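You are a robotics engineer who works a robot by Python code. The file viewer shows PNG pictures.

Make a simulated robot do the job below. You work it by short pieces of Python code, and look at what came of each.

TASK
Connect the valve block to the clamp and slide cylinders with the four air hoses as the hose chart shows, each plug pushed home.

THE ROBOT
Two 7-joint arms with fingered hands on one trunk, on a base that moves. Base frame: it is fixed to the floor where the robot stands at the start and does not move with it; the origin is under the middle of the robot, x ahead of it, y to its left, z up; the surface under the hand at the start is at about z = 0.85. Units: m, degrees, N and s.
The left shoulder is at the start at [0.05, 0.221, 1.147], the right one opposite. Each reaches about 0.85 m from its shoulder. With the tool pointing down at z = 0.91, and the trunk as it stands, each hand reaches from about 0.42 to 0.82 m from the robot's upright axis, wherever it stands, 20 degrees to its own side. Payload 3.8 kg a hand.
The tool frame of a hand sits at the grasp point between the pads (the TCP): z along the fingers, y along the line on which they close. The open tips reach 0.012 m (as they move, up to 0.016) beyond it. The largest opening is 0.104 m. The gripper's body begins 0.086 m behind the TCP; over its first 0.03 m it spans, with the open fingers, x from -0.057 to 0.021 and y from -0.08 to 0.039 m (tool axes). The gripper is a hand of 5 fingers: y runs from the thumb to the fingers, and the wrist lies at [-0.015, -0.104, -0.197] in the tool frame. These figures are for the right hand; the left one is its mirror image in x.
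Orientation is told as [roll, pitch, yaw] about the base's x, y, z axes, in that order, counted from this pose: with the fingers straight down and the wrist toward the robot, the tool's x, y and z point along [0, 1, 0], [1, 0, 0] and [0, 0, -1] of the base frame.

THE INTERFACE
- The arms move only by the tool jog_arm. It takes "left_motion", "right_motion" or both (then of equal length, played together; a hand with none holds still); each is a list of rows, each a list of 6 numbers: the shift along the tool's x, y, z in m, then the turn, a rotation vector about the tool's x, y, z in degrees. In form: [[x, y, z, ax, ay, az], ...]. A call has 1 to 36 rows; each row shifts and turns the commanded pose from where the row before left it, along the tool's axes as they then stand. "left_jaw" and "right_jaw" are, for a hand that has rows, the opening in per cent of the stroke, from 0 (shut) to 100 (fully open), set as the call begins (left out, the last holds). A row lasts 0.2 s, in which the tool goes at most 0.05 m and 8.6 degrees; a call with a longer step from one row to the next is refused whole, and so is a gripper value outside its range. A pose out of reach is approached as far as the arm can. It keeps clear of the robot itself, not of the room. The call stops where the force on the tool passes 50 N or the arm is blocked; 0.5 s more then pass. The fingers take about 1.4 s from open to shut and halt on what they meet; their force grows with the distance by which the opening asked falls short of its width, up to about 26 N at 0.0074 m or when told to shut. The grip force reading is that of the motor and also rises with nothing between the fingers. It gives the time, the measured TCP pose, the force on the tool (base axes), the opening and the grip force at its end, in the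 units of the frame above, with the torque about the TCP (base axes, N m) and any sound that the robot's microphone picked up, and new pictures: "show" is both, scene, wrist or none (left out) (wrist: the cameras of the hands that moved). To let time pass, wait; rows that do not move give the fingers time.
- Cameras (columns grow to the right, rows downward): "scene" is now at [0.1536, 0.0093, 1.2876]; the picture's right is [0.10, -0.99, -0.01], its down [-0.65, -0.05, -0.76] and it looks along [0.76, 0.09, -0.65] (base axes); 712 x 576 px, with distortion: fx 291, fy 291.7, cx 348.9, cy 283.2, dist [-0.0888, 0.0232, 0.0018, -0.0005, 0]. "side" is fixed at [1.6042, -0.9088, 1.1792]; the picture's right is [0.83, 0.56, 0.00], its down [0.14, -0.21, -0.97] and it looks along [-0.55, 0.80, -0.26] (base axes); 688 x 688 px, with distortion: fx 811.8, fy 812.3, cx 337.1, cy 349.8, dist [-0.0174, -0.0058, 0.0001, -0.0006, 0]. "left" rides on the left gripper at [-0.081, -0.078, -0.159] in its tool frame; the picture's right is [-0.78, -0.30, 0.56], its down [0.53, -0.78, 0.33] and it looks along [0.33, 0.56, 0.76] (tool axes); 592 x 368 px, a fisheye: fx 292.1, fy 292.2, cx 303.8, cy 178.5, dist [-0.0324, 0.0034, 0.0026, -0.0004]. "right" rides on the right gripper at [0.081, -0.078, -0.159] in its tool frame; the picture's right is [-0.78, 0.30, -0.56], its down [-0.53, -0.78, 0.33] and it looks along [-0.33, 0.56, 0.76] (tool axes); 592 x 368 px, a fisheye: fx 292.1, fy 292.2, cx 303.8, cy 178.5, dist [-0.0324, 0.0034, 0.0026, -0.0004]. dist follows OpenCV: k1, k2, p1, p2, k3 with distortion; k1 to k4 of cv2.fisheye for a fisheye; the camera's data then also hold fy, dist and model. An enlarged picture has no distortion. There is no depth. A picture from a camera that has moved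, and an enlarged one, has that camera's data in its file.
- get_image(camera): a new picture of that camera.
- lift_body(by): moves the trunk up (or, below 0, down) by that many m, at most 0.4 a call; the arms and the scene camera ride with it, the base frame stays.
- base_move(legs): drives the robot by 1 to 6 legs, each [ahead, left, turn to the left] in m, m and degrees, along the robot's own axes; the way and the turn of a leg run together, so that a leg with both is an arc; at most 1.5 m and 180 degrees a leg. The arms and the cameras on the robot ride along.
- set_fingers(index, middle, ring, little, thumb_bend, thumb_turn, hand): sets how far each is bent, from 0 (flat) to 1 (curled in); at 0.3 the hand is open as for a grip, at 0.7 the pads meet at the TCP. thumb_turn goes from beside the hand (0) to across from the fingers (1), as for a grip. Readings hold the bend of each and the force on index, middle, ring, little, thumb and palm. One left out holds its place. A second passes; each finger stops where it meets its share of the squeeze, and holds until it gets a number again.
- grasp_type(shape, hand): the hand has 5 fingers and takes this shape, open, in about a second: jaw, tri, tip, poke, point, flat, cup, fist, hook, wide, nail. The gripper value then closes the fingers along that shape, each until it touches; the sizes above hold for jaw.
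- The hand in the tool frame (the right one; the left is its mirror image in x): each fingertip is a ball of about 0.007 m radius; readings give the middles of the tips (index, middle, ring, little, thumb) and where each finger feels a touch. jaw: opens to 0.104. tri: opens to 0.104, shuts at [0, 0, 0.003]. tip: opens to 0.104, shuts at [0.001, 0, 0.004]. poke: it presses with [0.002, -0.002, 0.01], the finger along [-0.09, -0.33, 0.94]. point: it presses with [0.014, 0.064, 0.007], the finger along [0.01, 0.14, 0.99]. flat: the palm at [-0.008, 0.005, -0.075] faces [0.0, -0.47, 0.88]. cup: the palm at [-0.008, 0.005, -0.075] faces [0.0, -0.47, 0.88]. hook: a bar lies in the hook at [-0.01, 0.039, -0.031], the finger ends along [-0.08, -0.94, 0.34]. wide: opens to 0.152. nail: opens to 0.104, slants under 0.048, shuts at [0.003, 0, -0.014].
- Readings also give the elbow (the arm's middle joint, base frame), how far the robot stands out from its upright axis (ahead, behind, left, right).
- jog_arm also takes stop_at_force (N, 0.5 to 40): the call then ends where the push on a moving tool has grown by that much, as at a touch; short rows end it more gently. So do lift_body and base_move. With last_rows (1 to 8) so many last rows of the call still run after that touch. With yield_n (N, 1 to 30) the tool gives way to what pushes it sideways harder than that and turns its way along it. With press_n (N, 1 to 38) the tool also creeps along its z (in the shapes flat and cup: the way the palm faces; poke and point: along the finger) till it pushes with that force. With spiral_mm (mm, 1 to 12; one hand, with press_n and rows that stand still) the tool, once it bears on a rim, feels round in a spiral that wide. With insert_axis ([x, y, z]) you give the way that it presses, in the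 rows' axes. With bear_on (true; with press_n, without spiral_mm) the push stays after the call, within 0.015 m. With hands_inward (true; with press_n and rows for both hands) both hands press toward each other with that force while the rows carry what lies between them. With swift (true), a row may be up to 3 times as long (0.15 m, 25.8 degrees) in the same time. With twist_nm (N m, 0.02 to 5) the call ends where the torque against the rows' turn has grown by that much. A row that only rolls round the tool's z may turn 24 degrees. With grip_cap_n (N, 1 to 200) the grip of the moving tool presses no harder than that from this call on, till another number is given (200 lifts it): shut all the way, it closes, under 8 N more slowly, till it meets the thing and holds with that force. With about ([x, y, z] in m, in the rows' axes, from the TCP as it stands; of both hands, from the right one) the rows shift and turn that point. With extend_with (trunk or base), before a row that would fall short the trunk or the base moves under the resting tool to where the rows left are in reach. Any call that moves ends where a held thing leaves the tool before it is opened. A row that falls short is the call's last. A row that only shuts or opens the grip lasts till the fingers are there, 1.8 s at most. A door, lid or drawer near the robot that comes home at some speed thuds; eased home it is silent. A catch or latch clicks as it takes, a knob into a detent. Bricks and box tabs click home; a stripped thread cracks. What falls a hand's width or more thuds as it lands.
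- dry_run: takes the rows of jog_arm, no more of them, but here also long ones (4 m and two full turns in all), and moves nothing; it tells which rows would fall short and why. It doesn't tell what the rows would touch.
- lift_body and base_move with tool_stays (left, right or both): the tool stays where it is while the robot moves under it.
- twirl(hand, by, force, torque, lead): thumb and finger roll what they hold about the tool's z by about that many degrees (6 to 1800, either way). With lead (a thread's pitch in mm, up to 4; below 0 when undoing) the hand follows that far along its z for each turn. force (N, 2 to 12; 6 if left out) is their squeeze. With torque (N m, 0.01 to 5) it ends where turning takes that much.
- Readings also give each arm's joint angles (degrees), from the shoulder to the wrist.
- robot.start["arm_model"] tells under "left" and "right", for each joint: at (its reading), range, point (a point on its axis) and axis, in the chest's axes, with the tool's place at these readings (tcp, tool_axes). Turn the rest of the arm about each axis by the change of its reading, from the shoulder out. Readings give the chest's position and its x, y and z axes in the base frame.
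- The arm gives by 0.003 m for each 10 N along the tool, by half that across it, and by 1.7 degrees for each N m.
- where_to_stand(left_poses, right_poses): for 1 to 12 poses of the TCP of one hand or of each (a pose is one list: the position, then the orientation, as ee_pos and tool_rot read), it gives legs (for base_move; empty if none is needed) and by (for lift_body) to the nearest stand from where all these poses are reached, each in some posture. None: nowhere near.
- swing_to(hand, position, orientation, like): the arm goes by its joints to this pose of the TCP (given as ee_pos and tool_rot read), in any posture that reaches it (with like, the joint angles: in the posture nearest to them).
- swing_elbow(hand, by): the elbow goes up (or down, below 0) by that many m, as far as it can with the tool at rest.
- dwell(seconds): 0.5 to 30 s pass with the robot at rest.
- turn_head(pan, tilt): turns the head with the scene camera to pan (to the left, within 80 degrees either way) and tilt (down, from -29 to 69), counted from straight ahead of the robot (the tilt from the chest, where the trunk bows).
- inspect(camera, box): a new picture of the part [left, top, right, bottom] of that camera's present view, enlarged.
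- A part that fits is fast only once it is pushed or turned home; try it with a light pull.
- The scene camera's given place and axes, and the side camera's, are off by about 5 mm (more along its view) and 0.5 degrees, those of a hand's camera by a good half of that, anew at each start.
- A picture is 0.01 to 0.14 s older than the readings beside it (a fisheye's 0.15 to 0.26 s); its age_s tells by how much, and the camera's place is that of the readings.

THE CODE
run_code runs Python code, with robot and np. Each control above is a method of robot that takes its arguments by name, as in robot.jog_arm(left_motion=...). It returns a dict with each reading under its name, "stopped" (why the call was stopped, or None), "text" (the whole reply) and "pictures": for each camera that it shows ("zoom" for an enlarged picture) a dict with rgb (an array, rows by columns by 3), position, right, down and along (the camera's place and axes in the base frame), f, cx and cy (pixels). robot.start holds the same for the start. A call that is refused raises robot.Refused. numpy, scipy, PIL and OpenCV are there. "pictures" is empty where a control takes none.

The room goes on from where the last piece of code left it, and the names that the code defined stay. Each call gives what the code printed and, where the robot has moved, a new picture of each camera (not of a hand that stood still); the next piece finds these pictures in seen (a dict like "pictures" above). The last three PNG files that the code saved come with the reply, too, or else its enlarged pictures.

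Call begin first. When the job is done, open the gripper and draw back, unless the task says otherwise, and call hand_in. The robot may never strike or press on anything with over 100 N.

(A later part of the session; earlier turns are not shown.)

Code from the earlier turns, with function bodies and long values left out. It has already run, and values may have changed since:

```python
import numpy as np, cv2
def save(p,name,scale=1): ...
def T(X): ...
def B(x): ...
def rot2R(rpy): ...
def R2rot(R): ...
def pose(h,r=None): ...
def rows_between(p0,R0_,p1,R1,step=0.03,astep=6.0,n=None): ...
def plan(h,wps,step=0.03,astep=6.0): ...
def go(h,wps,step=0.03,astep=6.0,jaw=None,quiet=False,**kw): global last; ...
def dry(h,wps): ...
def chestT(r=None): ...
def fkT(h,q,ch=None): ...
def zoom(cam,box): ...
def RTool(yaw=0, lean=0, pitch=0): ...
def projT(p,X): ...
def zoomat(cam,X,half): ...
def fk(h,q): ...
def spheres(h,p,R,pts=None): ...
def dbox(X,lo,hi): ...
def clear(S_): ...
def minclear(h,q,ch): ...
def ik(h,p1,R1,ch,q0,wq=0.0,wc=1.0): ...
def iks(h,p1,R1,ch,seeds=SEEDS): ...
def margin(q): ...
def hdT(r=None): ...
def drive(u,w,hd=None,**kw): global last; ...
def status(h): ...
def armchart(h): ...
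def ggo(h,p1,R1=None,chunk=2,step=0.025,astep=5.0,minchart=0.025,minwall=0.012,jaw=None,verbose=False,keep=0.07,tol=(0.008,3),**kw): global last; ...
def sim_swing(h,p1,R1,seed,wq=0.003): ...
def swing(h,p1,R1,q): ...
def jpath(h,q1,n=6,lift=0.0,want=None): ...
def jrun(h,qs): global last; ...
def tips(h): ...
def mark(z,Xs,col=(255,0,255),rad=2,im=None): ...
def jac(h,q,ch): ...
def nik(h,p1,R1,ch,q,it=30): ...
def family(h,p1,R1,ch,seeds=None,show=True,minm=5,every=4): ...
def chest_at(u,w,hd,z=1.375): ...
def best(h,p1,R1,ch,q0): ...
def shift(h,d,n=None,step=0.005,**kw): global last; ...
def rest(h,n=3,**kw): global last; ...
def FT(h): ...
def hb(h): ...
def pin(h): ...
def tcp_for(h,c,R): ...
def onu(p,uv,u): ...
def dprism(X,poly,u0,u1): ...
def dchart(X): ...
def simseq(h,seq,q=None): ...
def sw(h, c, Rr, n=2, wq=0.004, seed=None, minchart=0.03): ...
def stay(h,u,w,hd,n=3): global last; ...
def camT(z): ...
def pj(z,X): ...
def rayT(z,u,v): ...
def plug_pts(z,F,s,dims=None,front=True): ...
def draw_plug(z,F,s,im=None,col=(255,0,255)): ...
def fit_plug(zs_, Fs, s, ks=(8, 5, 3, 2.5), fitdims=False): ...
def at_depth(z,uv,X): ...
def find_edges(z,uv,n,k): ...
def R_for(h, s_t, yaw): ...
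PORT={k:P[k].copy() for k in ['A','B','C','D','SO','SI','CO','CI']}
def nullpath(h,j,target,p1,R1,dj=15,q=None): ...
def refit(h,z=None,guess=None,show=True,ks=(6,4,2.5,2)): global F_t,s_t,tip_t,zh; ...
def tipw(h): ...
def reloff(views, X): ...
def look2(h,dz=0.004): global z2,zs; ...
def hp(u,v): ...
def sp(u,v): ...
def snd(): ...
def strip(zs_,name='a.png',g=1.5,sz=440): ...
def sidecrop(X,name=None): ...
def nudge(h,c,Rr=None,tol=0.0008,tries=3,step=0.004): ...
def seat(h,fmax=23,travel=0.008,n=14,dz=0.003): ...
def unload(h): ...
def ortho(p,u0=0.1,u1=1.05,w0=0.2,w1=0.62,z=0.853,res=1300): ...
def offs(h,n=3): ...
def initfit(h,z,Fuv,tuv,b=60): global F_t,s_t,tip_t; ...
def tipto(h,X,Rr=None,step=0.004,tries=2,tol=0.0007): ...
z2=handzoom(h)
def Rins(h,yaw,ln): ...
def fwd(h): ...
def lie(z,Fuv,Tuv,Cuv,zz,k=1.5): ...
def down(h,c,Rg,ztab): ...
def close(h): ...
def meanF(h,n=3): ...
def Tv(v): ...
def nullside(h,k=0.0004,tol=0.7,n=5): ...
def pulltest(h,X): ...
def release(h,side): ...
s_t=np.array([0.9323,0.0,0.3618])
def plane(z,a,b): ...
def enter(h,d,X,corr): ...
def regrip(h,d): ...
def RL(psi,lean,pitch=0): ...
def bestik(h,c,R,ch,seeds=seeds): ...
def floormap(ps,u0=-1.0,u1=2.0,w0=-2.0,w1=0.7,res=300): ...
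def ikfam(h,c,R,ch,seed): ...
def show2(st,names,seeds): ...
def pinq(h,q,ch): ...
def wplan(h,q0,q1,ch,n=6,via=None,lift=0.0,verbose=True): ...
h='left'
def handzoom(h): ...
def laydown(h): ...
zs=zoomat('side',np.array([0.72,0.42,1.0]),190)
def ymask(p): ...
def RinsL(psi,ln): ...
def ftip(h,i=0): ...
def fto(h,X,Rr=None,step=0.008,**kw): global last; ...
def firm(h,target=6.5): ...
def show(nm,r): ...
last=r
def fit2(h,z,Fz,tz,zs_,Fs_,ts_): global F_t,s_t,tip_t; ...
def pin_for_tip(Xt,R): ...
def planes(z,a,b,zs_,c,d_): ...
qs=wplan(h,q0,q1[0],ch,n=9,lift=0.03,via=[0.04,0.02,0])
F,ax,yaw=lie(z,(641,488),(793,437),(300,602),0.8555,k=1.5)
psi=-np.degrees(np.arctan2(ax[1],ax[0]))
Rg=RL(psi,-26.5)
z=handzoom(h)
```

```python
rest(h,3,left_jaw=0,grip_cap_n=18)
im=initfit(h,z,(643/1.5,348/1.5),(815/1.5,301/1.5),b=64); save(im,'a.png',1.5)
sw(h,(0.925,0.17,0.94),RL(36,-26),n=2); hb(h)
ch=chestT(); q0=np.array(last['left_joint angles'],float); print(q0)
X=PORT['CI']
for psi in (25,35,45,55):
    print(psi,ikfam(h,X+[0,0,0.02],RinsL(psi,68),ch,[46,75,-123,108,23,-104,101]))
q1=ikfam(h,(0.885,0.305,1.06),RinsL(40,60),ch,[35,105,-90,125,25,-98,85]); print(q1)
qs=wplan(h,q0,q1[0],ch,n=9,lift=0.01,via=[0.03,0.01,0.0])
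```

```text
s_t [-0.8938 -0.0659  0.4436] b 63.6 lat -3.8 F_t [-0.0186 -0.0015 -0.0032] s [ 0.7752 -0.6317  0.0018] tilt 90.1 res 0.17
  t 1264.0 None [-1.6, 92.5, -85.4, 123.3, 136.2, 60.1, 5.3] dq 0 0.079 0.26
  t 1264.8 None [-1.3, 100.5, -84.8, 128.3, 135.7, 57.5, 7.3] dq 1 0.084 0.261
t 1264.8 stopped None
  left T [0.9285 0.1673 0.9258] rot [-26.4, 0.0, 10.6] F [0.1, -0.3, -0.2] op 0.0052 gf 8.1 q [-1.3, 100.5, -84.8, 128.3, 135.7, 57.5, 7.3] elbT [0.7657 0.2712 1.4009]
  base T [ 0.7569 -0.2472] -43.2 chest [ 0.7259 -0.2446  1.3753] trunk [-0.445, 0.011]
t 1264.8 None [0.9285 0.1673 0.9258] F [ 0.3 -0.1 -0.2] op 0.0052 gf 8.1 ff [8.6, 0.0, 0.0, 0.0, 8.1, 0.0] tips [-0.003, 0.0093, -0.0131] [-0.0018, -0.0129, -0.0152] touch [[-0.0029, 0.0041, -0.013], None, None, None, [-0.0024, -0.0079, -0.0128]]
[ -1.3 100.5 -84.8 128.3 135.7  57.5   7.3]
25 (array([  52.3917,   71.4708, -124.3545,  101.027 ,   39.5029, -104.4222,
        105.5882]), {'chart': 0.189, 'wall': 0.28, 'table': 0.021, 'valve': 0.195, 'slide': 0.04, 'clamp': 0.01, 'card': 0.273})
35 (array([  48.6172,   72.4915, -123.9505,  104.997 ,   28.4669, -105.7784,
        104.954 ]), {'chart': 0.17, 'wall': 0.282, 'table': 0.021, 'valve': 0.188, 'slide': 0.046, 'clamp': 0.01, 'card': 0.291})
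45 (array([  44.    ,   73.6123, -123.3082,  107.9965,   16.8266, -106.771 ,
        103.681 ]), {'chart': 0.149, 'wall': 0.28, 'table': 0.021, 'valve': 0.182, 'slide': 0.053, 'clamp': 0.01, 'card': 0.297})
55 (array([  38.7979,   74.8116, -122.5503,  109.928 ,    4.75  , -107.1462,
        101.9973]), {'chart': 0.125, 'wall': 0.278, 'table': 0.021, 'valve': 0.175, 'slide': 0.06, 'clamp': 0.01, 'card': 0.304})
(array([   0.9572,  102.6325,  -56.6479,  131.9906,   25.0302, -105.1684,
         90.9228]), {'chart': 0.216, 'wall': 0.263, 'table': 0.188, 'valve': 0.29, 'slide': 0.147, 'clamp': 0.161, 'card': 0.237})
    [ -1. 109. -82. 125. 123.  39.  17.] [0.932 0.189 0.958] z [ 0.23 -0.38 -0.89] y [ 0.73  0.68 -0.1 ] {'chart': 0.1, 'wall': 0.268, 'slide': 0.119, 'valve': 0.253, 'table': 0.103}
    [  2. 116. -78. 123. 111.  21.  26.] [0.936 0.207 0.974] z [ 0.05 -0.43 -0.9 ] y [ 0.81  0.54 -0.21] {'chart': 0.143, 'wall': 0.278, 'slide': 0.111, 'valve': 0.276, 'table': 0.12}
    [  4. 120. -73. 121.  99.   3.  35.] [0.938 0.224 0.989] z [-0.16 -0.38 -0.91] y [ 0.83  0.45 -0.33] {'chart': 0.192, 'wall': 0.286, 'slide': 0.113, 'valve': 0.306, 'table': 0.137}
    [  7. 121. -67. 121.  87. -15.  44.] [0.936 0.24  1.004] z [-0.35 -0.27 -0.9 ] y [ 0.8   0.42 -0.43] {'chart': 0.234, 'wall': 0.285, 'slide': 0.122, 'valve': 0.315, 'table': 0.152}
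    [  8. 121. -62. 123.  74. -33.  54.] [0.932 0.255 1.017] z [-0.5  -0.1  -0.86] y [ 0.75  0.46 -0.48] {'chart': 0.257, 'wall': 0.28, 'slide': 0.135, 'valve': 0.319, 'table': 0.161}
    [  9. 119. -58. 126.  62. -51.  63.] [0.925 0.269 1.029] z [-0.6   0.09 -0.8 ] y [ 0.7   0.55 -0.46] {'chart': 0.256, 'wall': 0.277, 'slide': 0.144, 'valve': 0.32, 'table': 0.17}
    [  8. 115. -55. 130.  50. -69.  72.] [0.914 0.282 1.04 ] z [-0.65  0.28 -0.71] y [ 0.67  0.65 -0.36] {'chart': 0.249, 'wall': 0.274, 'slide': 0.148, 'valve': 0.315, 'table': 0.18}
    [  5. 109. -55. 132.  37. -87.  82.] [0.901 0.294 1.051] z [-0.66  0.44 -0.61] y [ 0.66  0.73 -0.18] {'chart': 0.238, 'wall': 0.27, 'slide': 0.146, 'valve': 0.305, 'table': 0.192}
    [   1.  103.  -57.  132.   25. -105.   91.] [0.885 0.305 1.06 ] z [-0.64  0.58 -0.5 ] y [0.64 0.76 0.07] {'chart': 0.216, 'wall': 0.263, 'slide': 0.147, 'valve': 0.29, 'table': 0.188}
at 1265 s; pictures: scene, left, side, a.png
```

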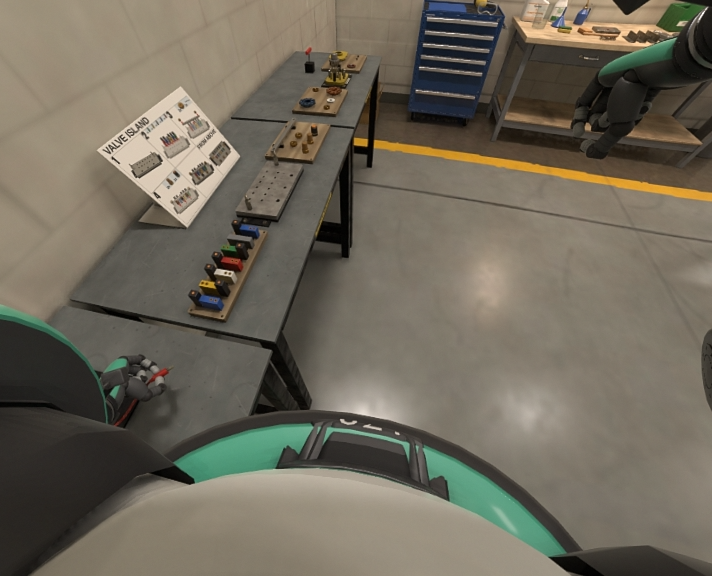

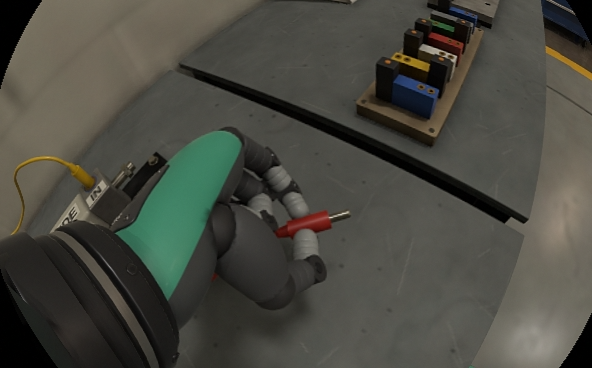

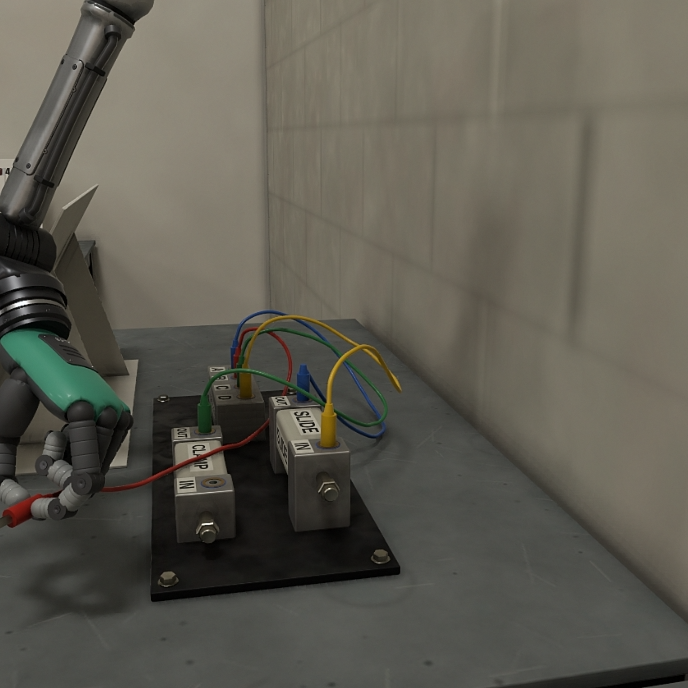

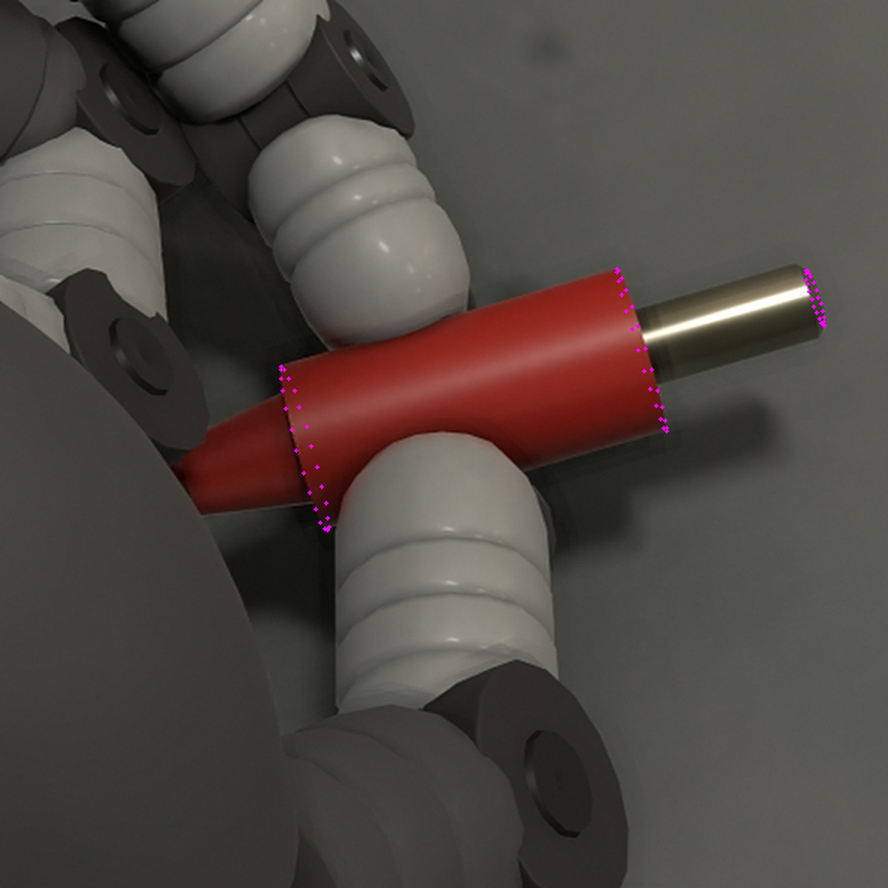

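```python
R1=RinsL(38,60); c1=np.array([0.875,0.305,1.05])
for sd,wq in (([45,100,-105,130,25,-100,90],0.02),([60,100,-120,130,25,-100,90],0.05)):
    r_=ik(h,tcp_for(h,c1,R1),R1,ch,np.array(sd,float),wq=wq); print(r_[0].round(0),r_[1],minclear(h,r_[0],ch))
qe=ik(h,tcp_for(h,c1,R1),R1,ch,np.array([45,100,-105,130,25,-100,90],float),wq=0.02)[0]
qs=wplan(h,q0,qe,ch,n=9,lift=0.01,via=[0.03,0.01,0.0],verbose=False)
print(min(min(minclear(h,q,ch).values()) for q in qs))
jrun(h,qs); hb(h); z=handzoom(h); save(z,'a.png',1.5)
```

```text
[  46.   99. -100.  131.   19. -108.   86.] 0.007978683427362219 {'chart': 0.193, 'wall': 0.26, 'table': 0.178, 'valve': 0.278, 'slide': 0.135, 'clamp': 0.151, 'card': 0.246}
[  62.  100. -114.  131.   17. -109.   83.] 0.014662471598745596 {'chart': 0.187, 'wall': 0.261, 'table': 0.178, 'valve': 0.278, 'slide': 0.135, 'clamp': 0.151, 'card': 0.246}
0.063
  t 1265.9 None [2.7, 108.8, -85.9, 125.1, 122.1, 39.8, 16.9] dq 2 0.097 0.267
  t 1266.9 None [9.8, 114.4, -86.2, 122.2, 109.4, 21.3, 25.4] dq 1 0.135 0.274
  t 1268.3 None [26.8, 118.4, -90.8, 120.8, 91.6, -1.2, 36.2] dq 8 0.179 0.281
  t 1269.3 None [24.2, 119.5, -82.0, 120.7, 86.0, -15.6, 40.6] dq 2 0.217 0.281
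  t 1270.3 None [29.7, 119.5, -80.1, 123.4, 71.0, -33.0, 51.9] dq 3 0.238 0.274
  t 1271.3 None [36.5, 117.1, -80.9, 126.9, 58.2, -52.2, 60.0] dq 2 0.243 0.274
  t 1272.4 None [39.7, 112.9, -82.8, 130.1, 45.9, -70.8, 68.6] dq 3 0.237 0.27
  t 1273.5 None [41.1, 107.4, -87.6, 132.2, 32.7, -89.2, 77.8] dq 4 0.22 0.265
  t 1274.5 None [38.4, 99.8, -92.1, 131.0, 20.6, -107.9, 86.1] dq 8 0.198 0.26
t 1274.5 stopped None
  left T [0.8662 0.3129 1.0463] rot [60.1, -3.5, 8.8] F [0.5, 0.8, 0.2] op 0.0046 gf 7.9 q [38.4, 99.8, -92.1, 131.0, 20.6, -107.9, 86.1] elbT [0.7505 0.2679 1.3886]
  base T [ 0.7569 -0.2472] -43.2 chest [ 0.7275 -0.2437  1.3733] trunk [-0.445, 0.011]
t 1274.5 None [0.8662 0.3129 1.0463] F [-0.2  0.9  0.2] op 0.0046 gf 7.9 ff [11.3, 0.0, 0.1, 0.0, 11.0, 0.0] tips [-0.0072, 0.0081, -0.0133] [-0.0018, -0.0129, -0.0152] touch [[-0.0051, 0.0038, -0.0101], None, None, None, [-0.0058, -0.0077, -0.0107]]
at 1275 s; pictures: scene, left, side, a.png
```

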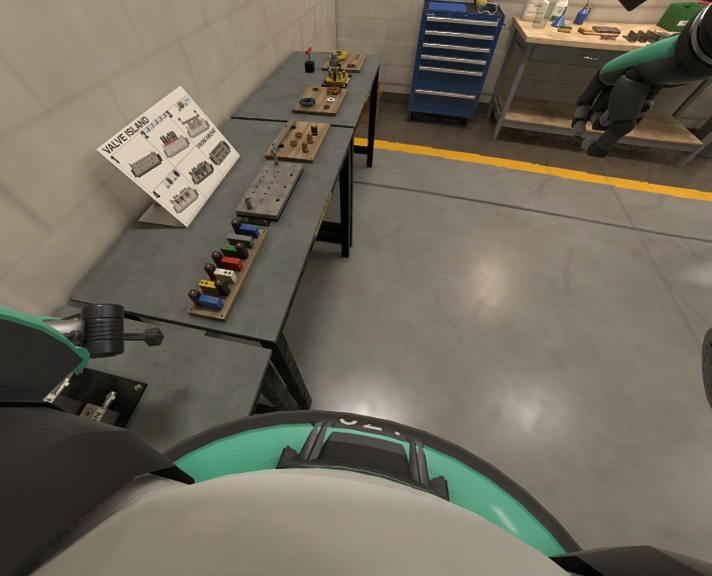

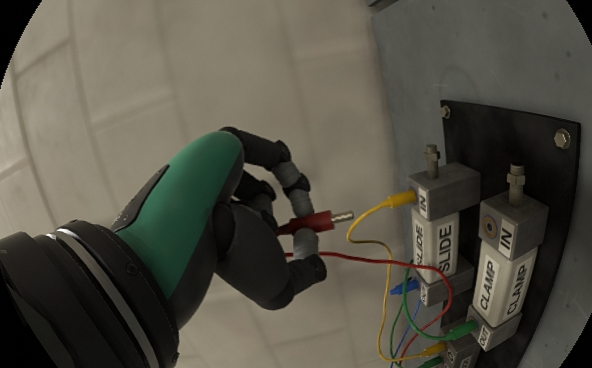

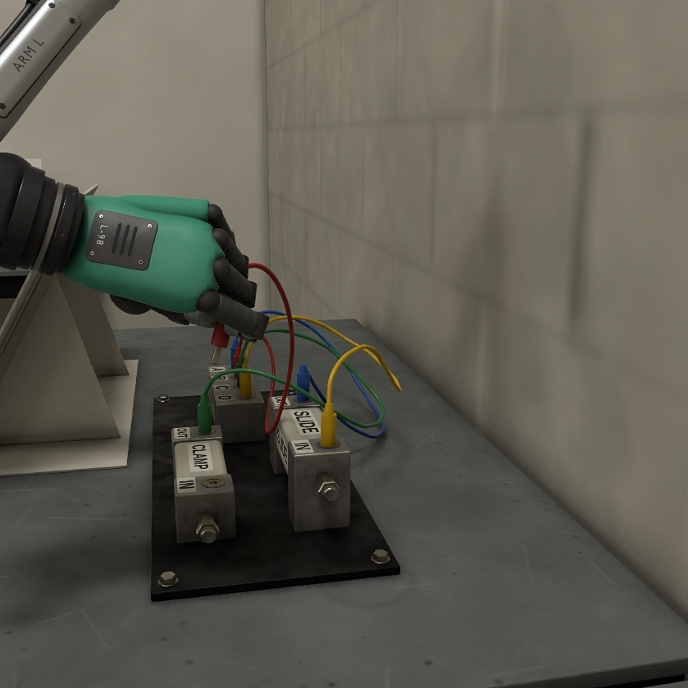

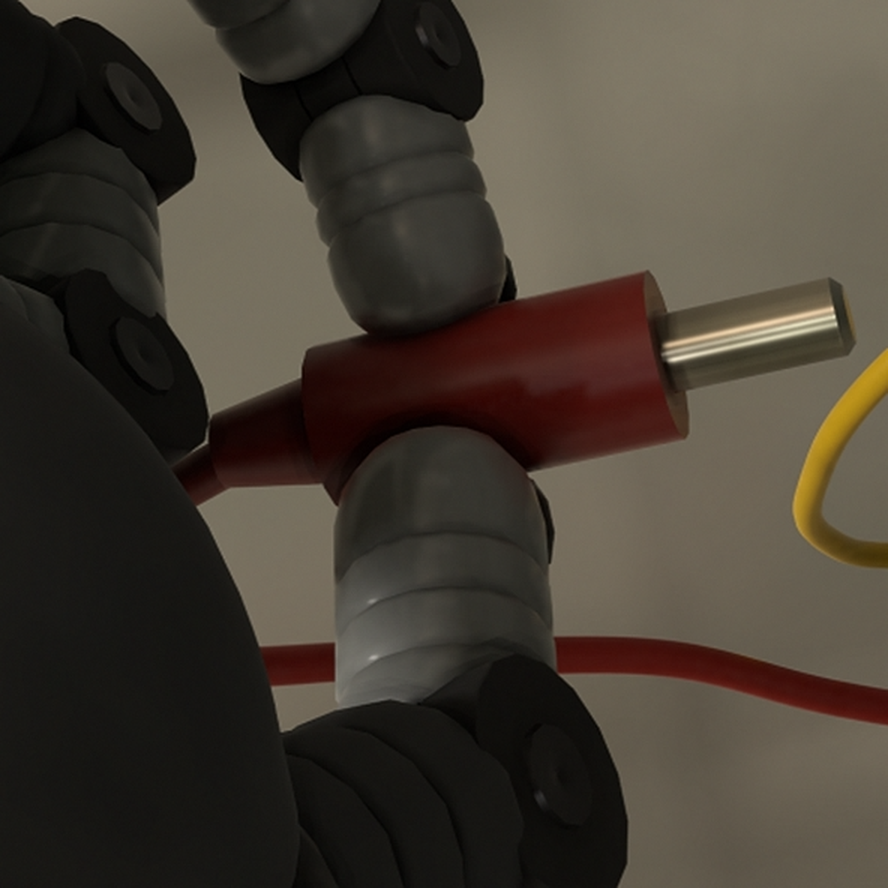

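```python
rest(h,4); hb(h)
z=handzoom(h); zs_=zoomat('side',tipw(h)+[0,0,0.012],30); save(z,'a.png',1.5); save(np.clip(zs_['rgb']*1.5,0,255).astype(np.uint8),'b.png',1.2)
```

```text
t 1275.8 None [0.8662 0.3129 1.046 ] F [ 0.2  1.1 -0.7] op 0.0043 gf 8.4 ff [9.0, 0.0, 0.1, 0.0, 8.4, 0.0] tips [-0.0044, 0.0088, -0.0134] [-0.0018, -0.0129, -0.0152] touch [[-0.0034, 0.0046, -0.0113], None, None, None, [-0.002, -0.0076, -0.0131]]
at 1276 s; pictures: scene, side, a.png, b.png
```

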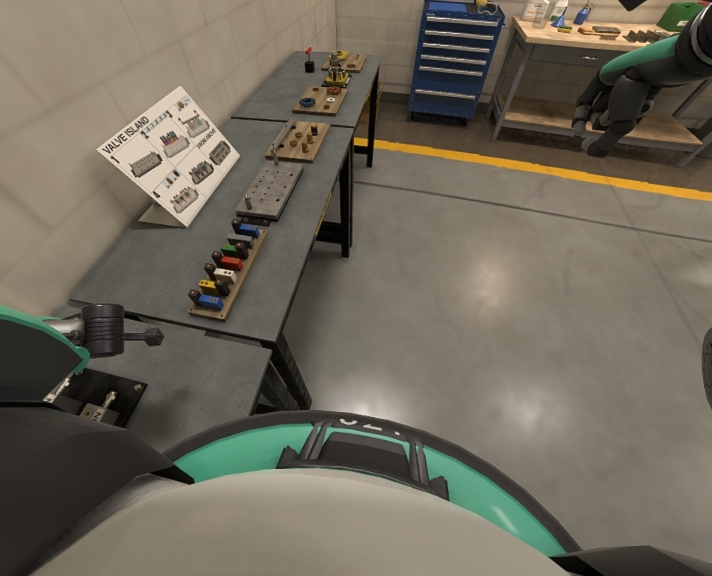

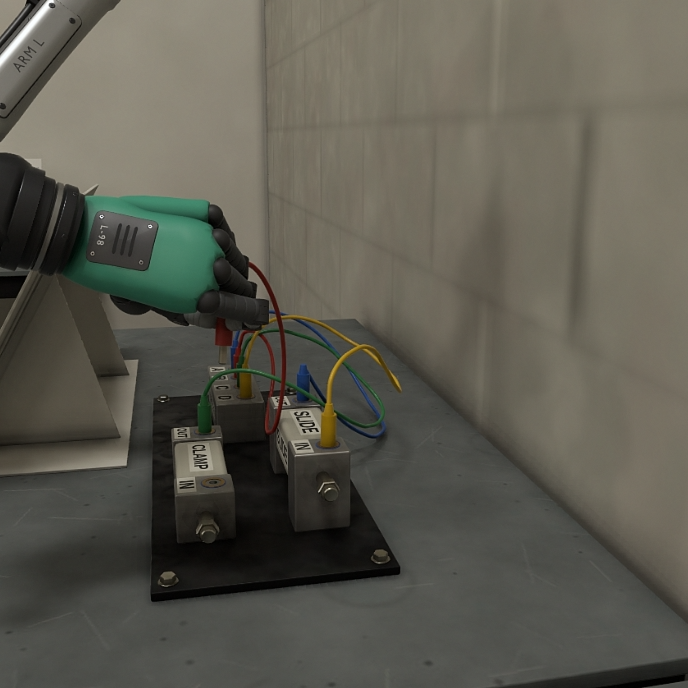

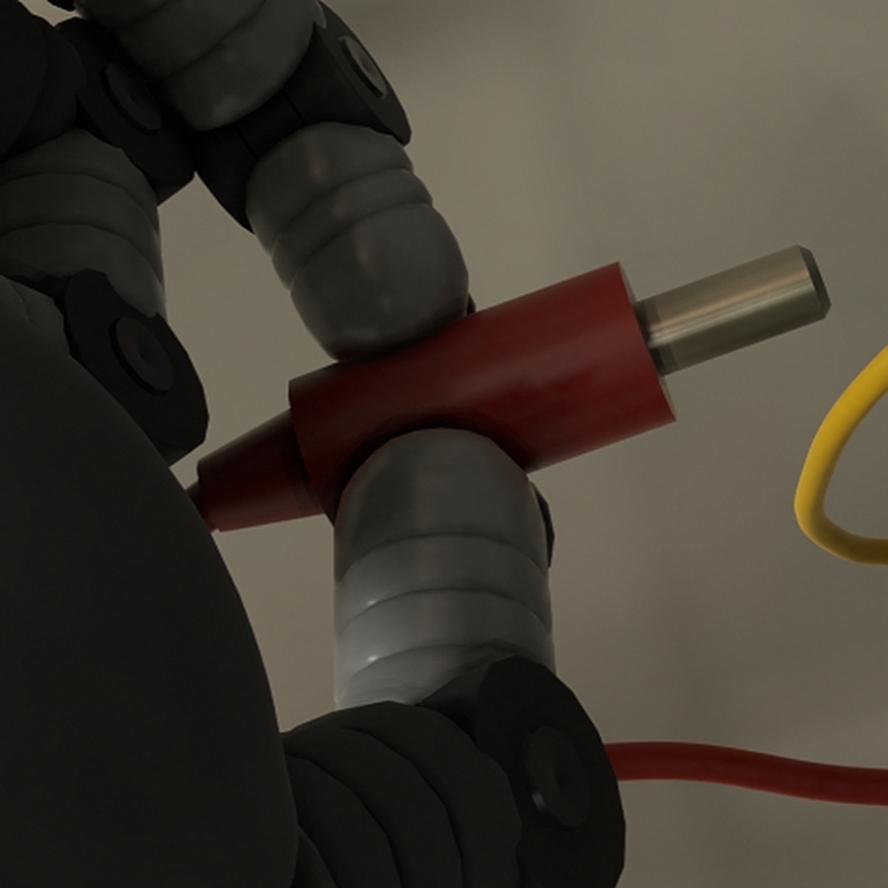

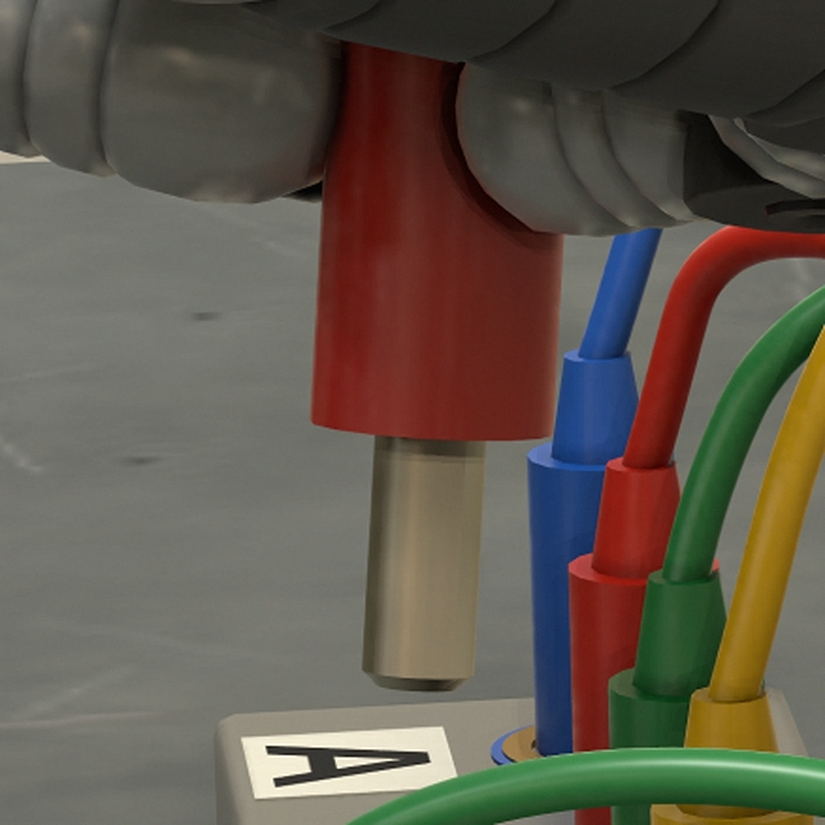

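```python
fit2(h,z,(647/1.5,342/1.5),(819/1.5,282/1.5),zs_,(432/1.2,428/1.2),(418/1.2,682/1.2))
b_=np.degrees(np.arctan2(abs(s_t[0]),s_t[2])); Rr=RinsL(38,min(b_,69))
ch=chestT(); qq=np.array(last['left_joint angles'],float)
for dz in (0.07,0.035,0.0):
    c=pin_for_tip(X+[0.002,0,dz],Rr); r_=ik(h,tcp_for(h,c,Rr),Rr,ch,qq,wq=0.004); qq=r_[0]; print(dz,qq.round(0),round(r_[1],2),minclear(h,qq,ch))
```

```text
planes [ 0.1297 -0.1    -0.9865]
s [ 0.1438 -0.1056 -0.984 ] s_t [-0.9407 -0.0523  0.3352] b 70.4 lat -3.0 res 0.6048773381944411
0.07 [  36.   89. -103.  123.   19. -114.   93.] 0.01 {'chart': 0.161, 'wall': 0.261, 'table': 0.102, 'valve': 0.217, 'slide': 0.089, 'clamp': 0.092, 'card': 0.289}
0.035 [  52.   82. -123.  116.   22. -111.   98.] 0.01 {'chart': 0.163, 'wall': 0.267, 'table': 0.067, 'valve': 0.203, 'slide': 0.065, 'clamp': 0.057, 'card': 0.289}
0.0 [  49.   75. -124.  109.   25. -108.  102.] 0.01 {'chart': 0.167, 'wall': 0.277, 'table': 0.032, 'valve': 0.194, 'slide': 0.052, 'clamp': 0.022, 'card': 0.289}
at 1276 s; pictures: a.png
```

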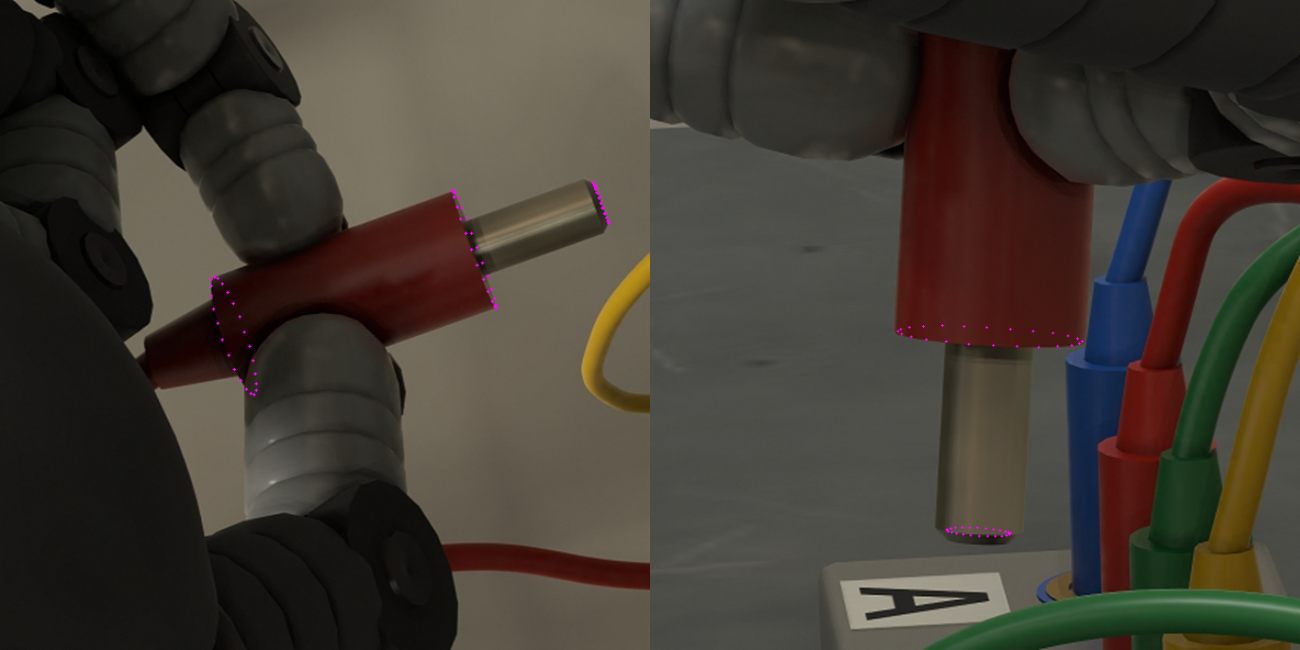

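```python
Ra=RinsL(36,63); sw(h,pin_for_tip(X+[0.012,0,0.07],Ra),Ra,n=2)
Ra=RinsL(35,67); sw(h,pin_for_tip(X+[0.003,0,0.035],Ra),Ra,n=1)
Rr=RinsL(35,69)
tipto(h,X+[0.002,0.0,0.004+0.011],Rr,step=0.006); hb(h)
look2(h,dz=0.005); z=handzoom(h); save(z,'a.png',1.5)
```

```text
t 1277.5 None [22.6, 95.6, -82.4, 128.0, 21.3, -108.5, 91.7] dq 7 0.186 0.259
  t 1278.5 None [20.1, 92.1, -84.8, 125.2, 20.2, -108.9, 95.5] dq 14 0.168 0.259
t 1278.5 stopped None
  left T [0.8258 0.3048 0.9994] rot [63.0, -3.1, 10.5] F [-0.2, -0.3, -0.9] op 0.0049 gf 7.7 q [20.1, 92.1, -84.8, 125.2, 20.2, -108.9, 95.5] elbT [0.7756 0.2714 1.3592]
  base T [ 0.7569 -0.2472] -43.2 chest [ 0.7265 -0.2437  1.3765] trunk [-0.447, 0.01]
  t 1279.9 None [38.9, 83.0, -107.4, 115.7, 22.9, -110.1, 97.9] dq 6 0.164 0.266
t 1279.9 stopped None
  left T [0.8179 0.3036 0.9626] rot [66.8, -3.0, 11.8] F [0.3, 0.5, 0.5] op 0.0049 gf 8.1 q [38.9, 83.0, -107.4, 115.7, 22.9, -110.1, 97.9] elbT [0.7963 0.2638 1.322 ]
  base T [ 0.7569 -0.2472] -43.2 chest [ 0.7265 -0.2445  1.3775] trunk [-0.447, 0.01]
  tip err [ 1.1 -0.1  0.7] [37.3, 77.8, -107.5, 109.9, 24.1, -110.6, 98.0] {'chart': 0.164, 'wall': 0.273, 'table': 0.047, 'valve': 0.201, 'slide': 0.054, 'clamp': 0.038, 'card': 0.284}
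t 1282.5 None [0.8195 0.3029 0.9435] F [ 0.4  0.1 -0.2] op 0.0049 gf 8.0 ff [9.4, 0.0, 0.1, 0.1, 8.8, 0.0] tips [-0.0044, 0.0088, -0.0134] [-0.0018, -0.0129, -0.0152] touch [[-0.0032, 0.0038, -0.0116], None, None, None, [-0.002, -0.0081, -0.0123]]
at 1283 s; pictures: scene, left, side, b.png, c.png, a.png
```

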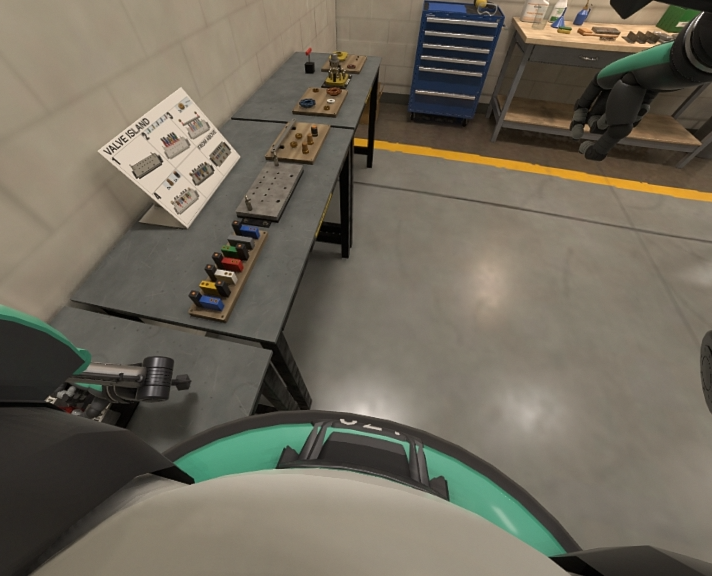

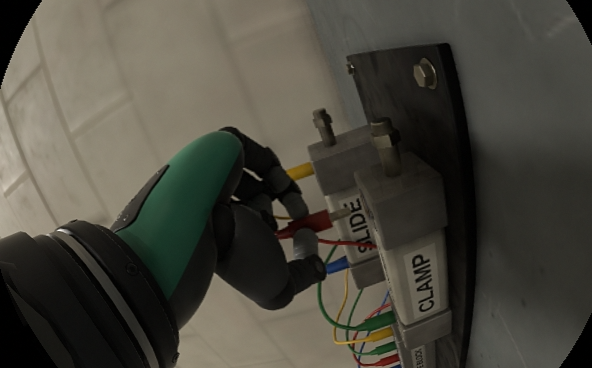

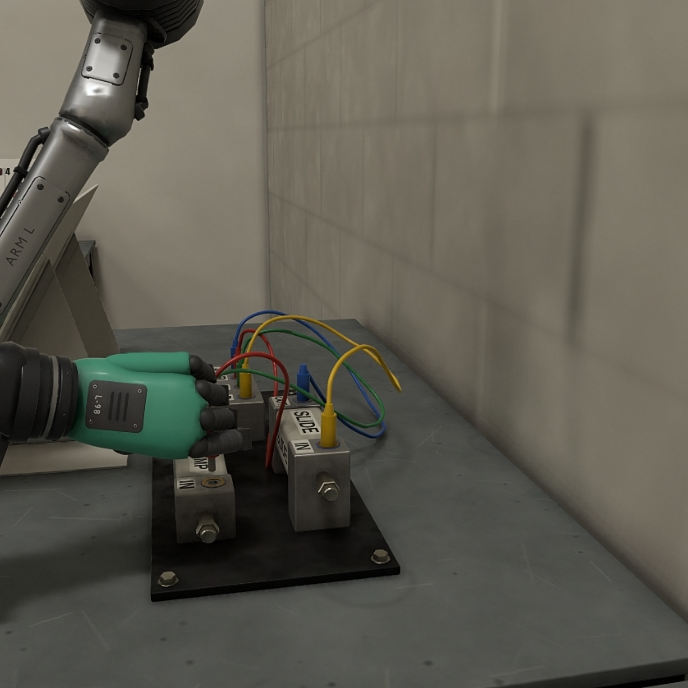

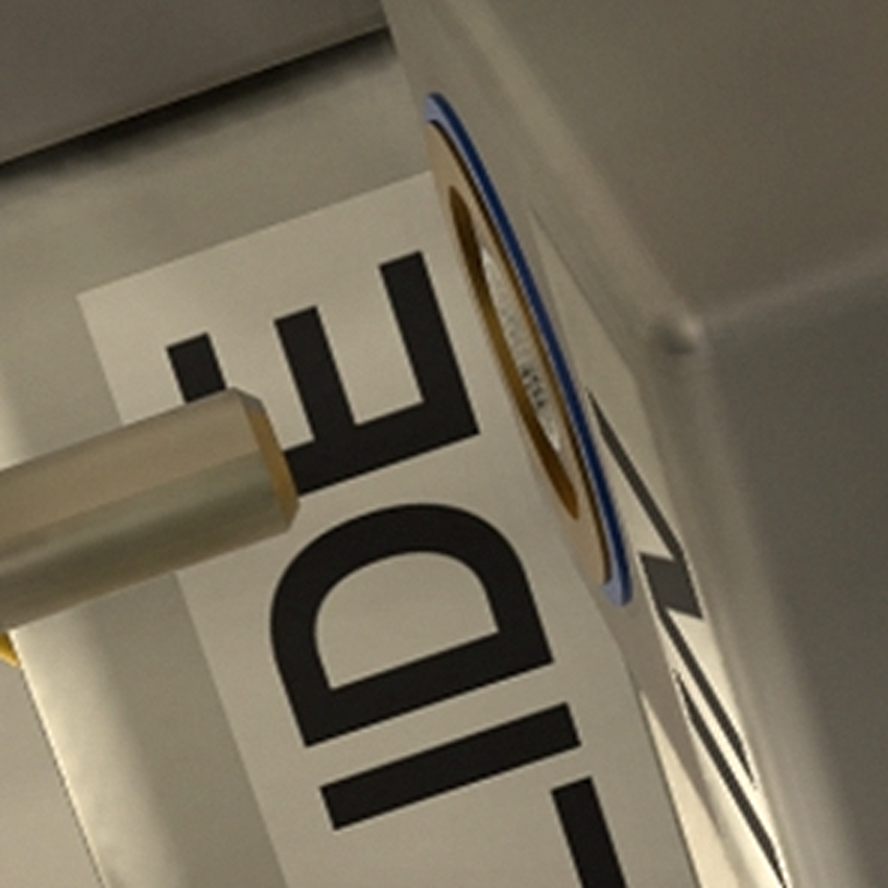

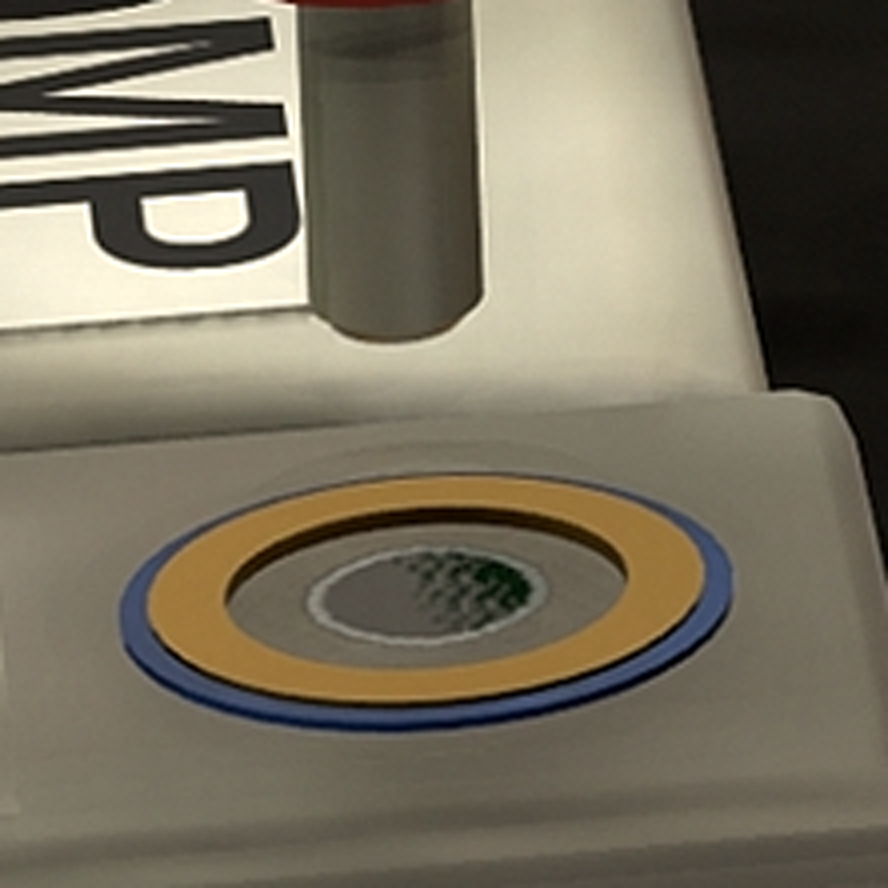

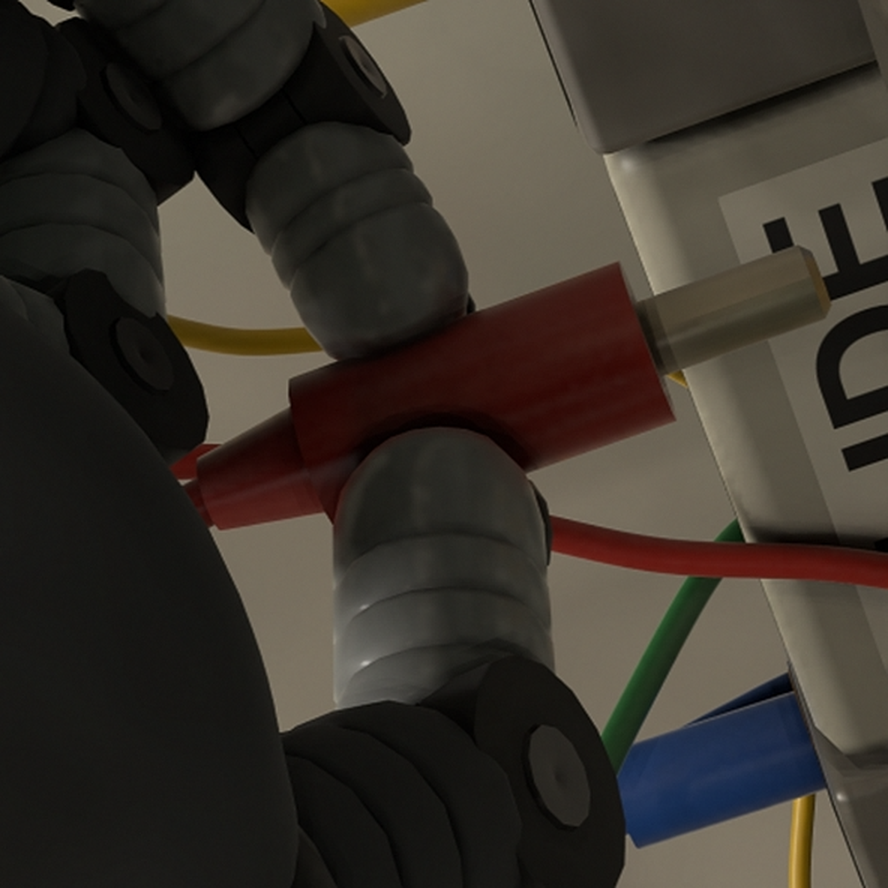

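```python
d,res=reloff([(z2,hp(275,454),hp(526,349)),(zs,sp(398,319),sp(427,595))],X); print(d*1000,res*1000)
shift(h,np.array([-d[0],-d[1],-d[2]+0.0038]),n=4); rest(h,2); print(tipw(h),last['left_joint angles']); look2(h,dz=0.001)
```

```text
[-0.3167 -0.5827 10.2751] 0.05962227197039444
[0.8283 0.2986 0.9067] [36.9, 76.7, -107.5, 108.6, 24.3, -110.1, 98.3]
at 1284 s; pictures: scene, left, side, b.png, c.png
```

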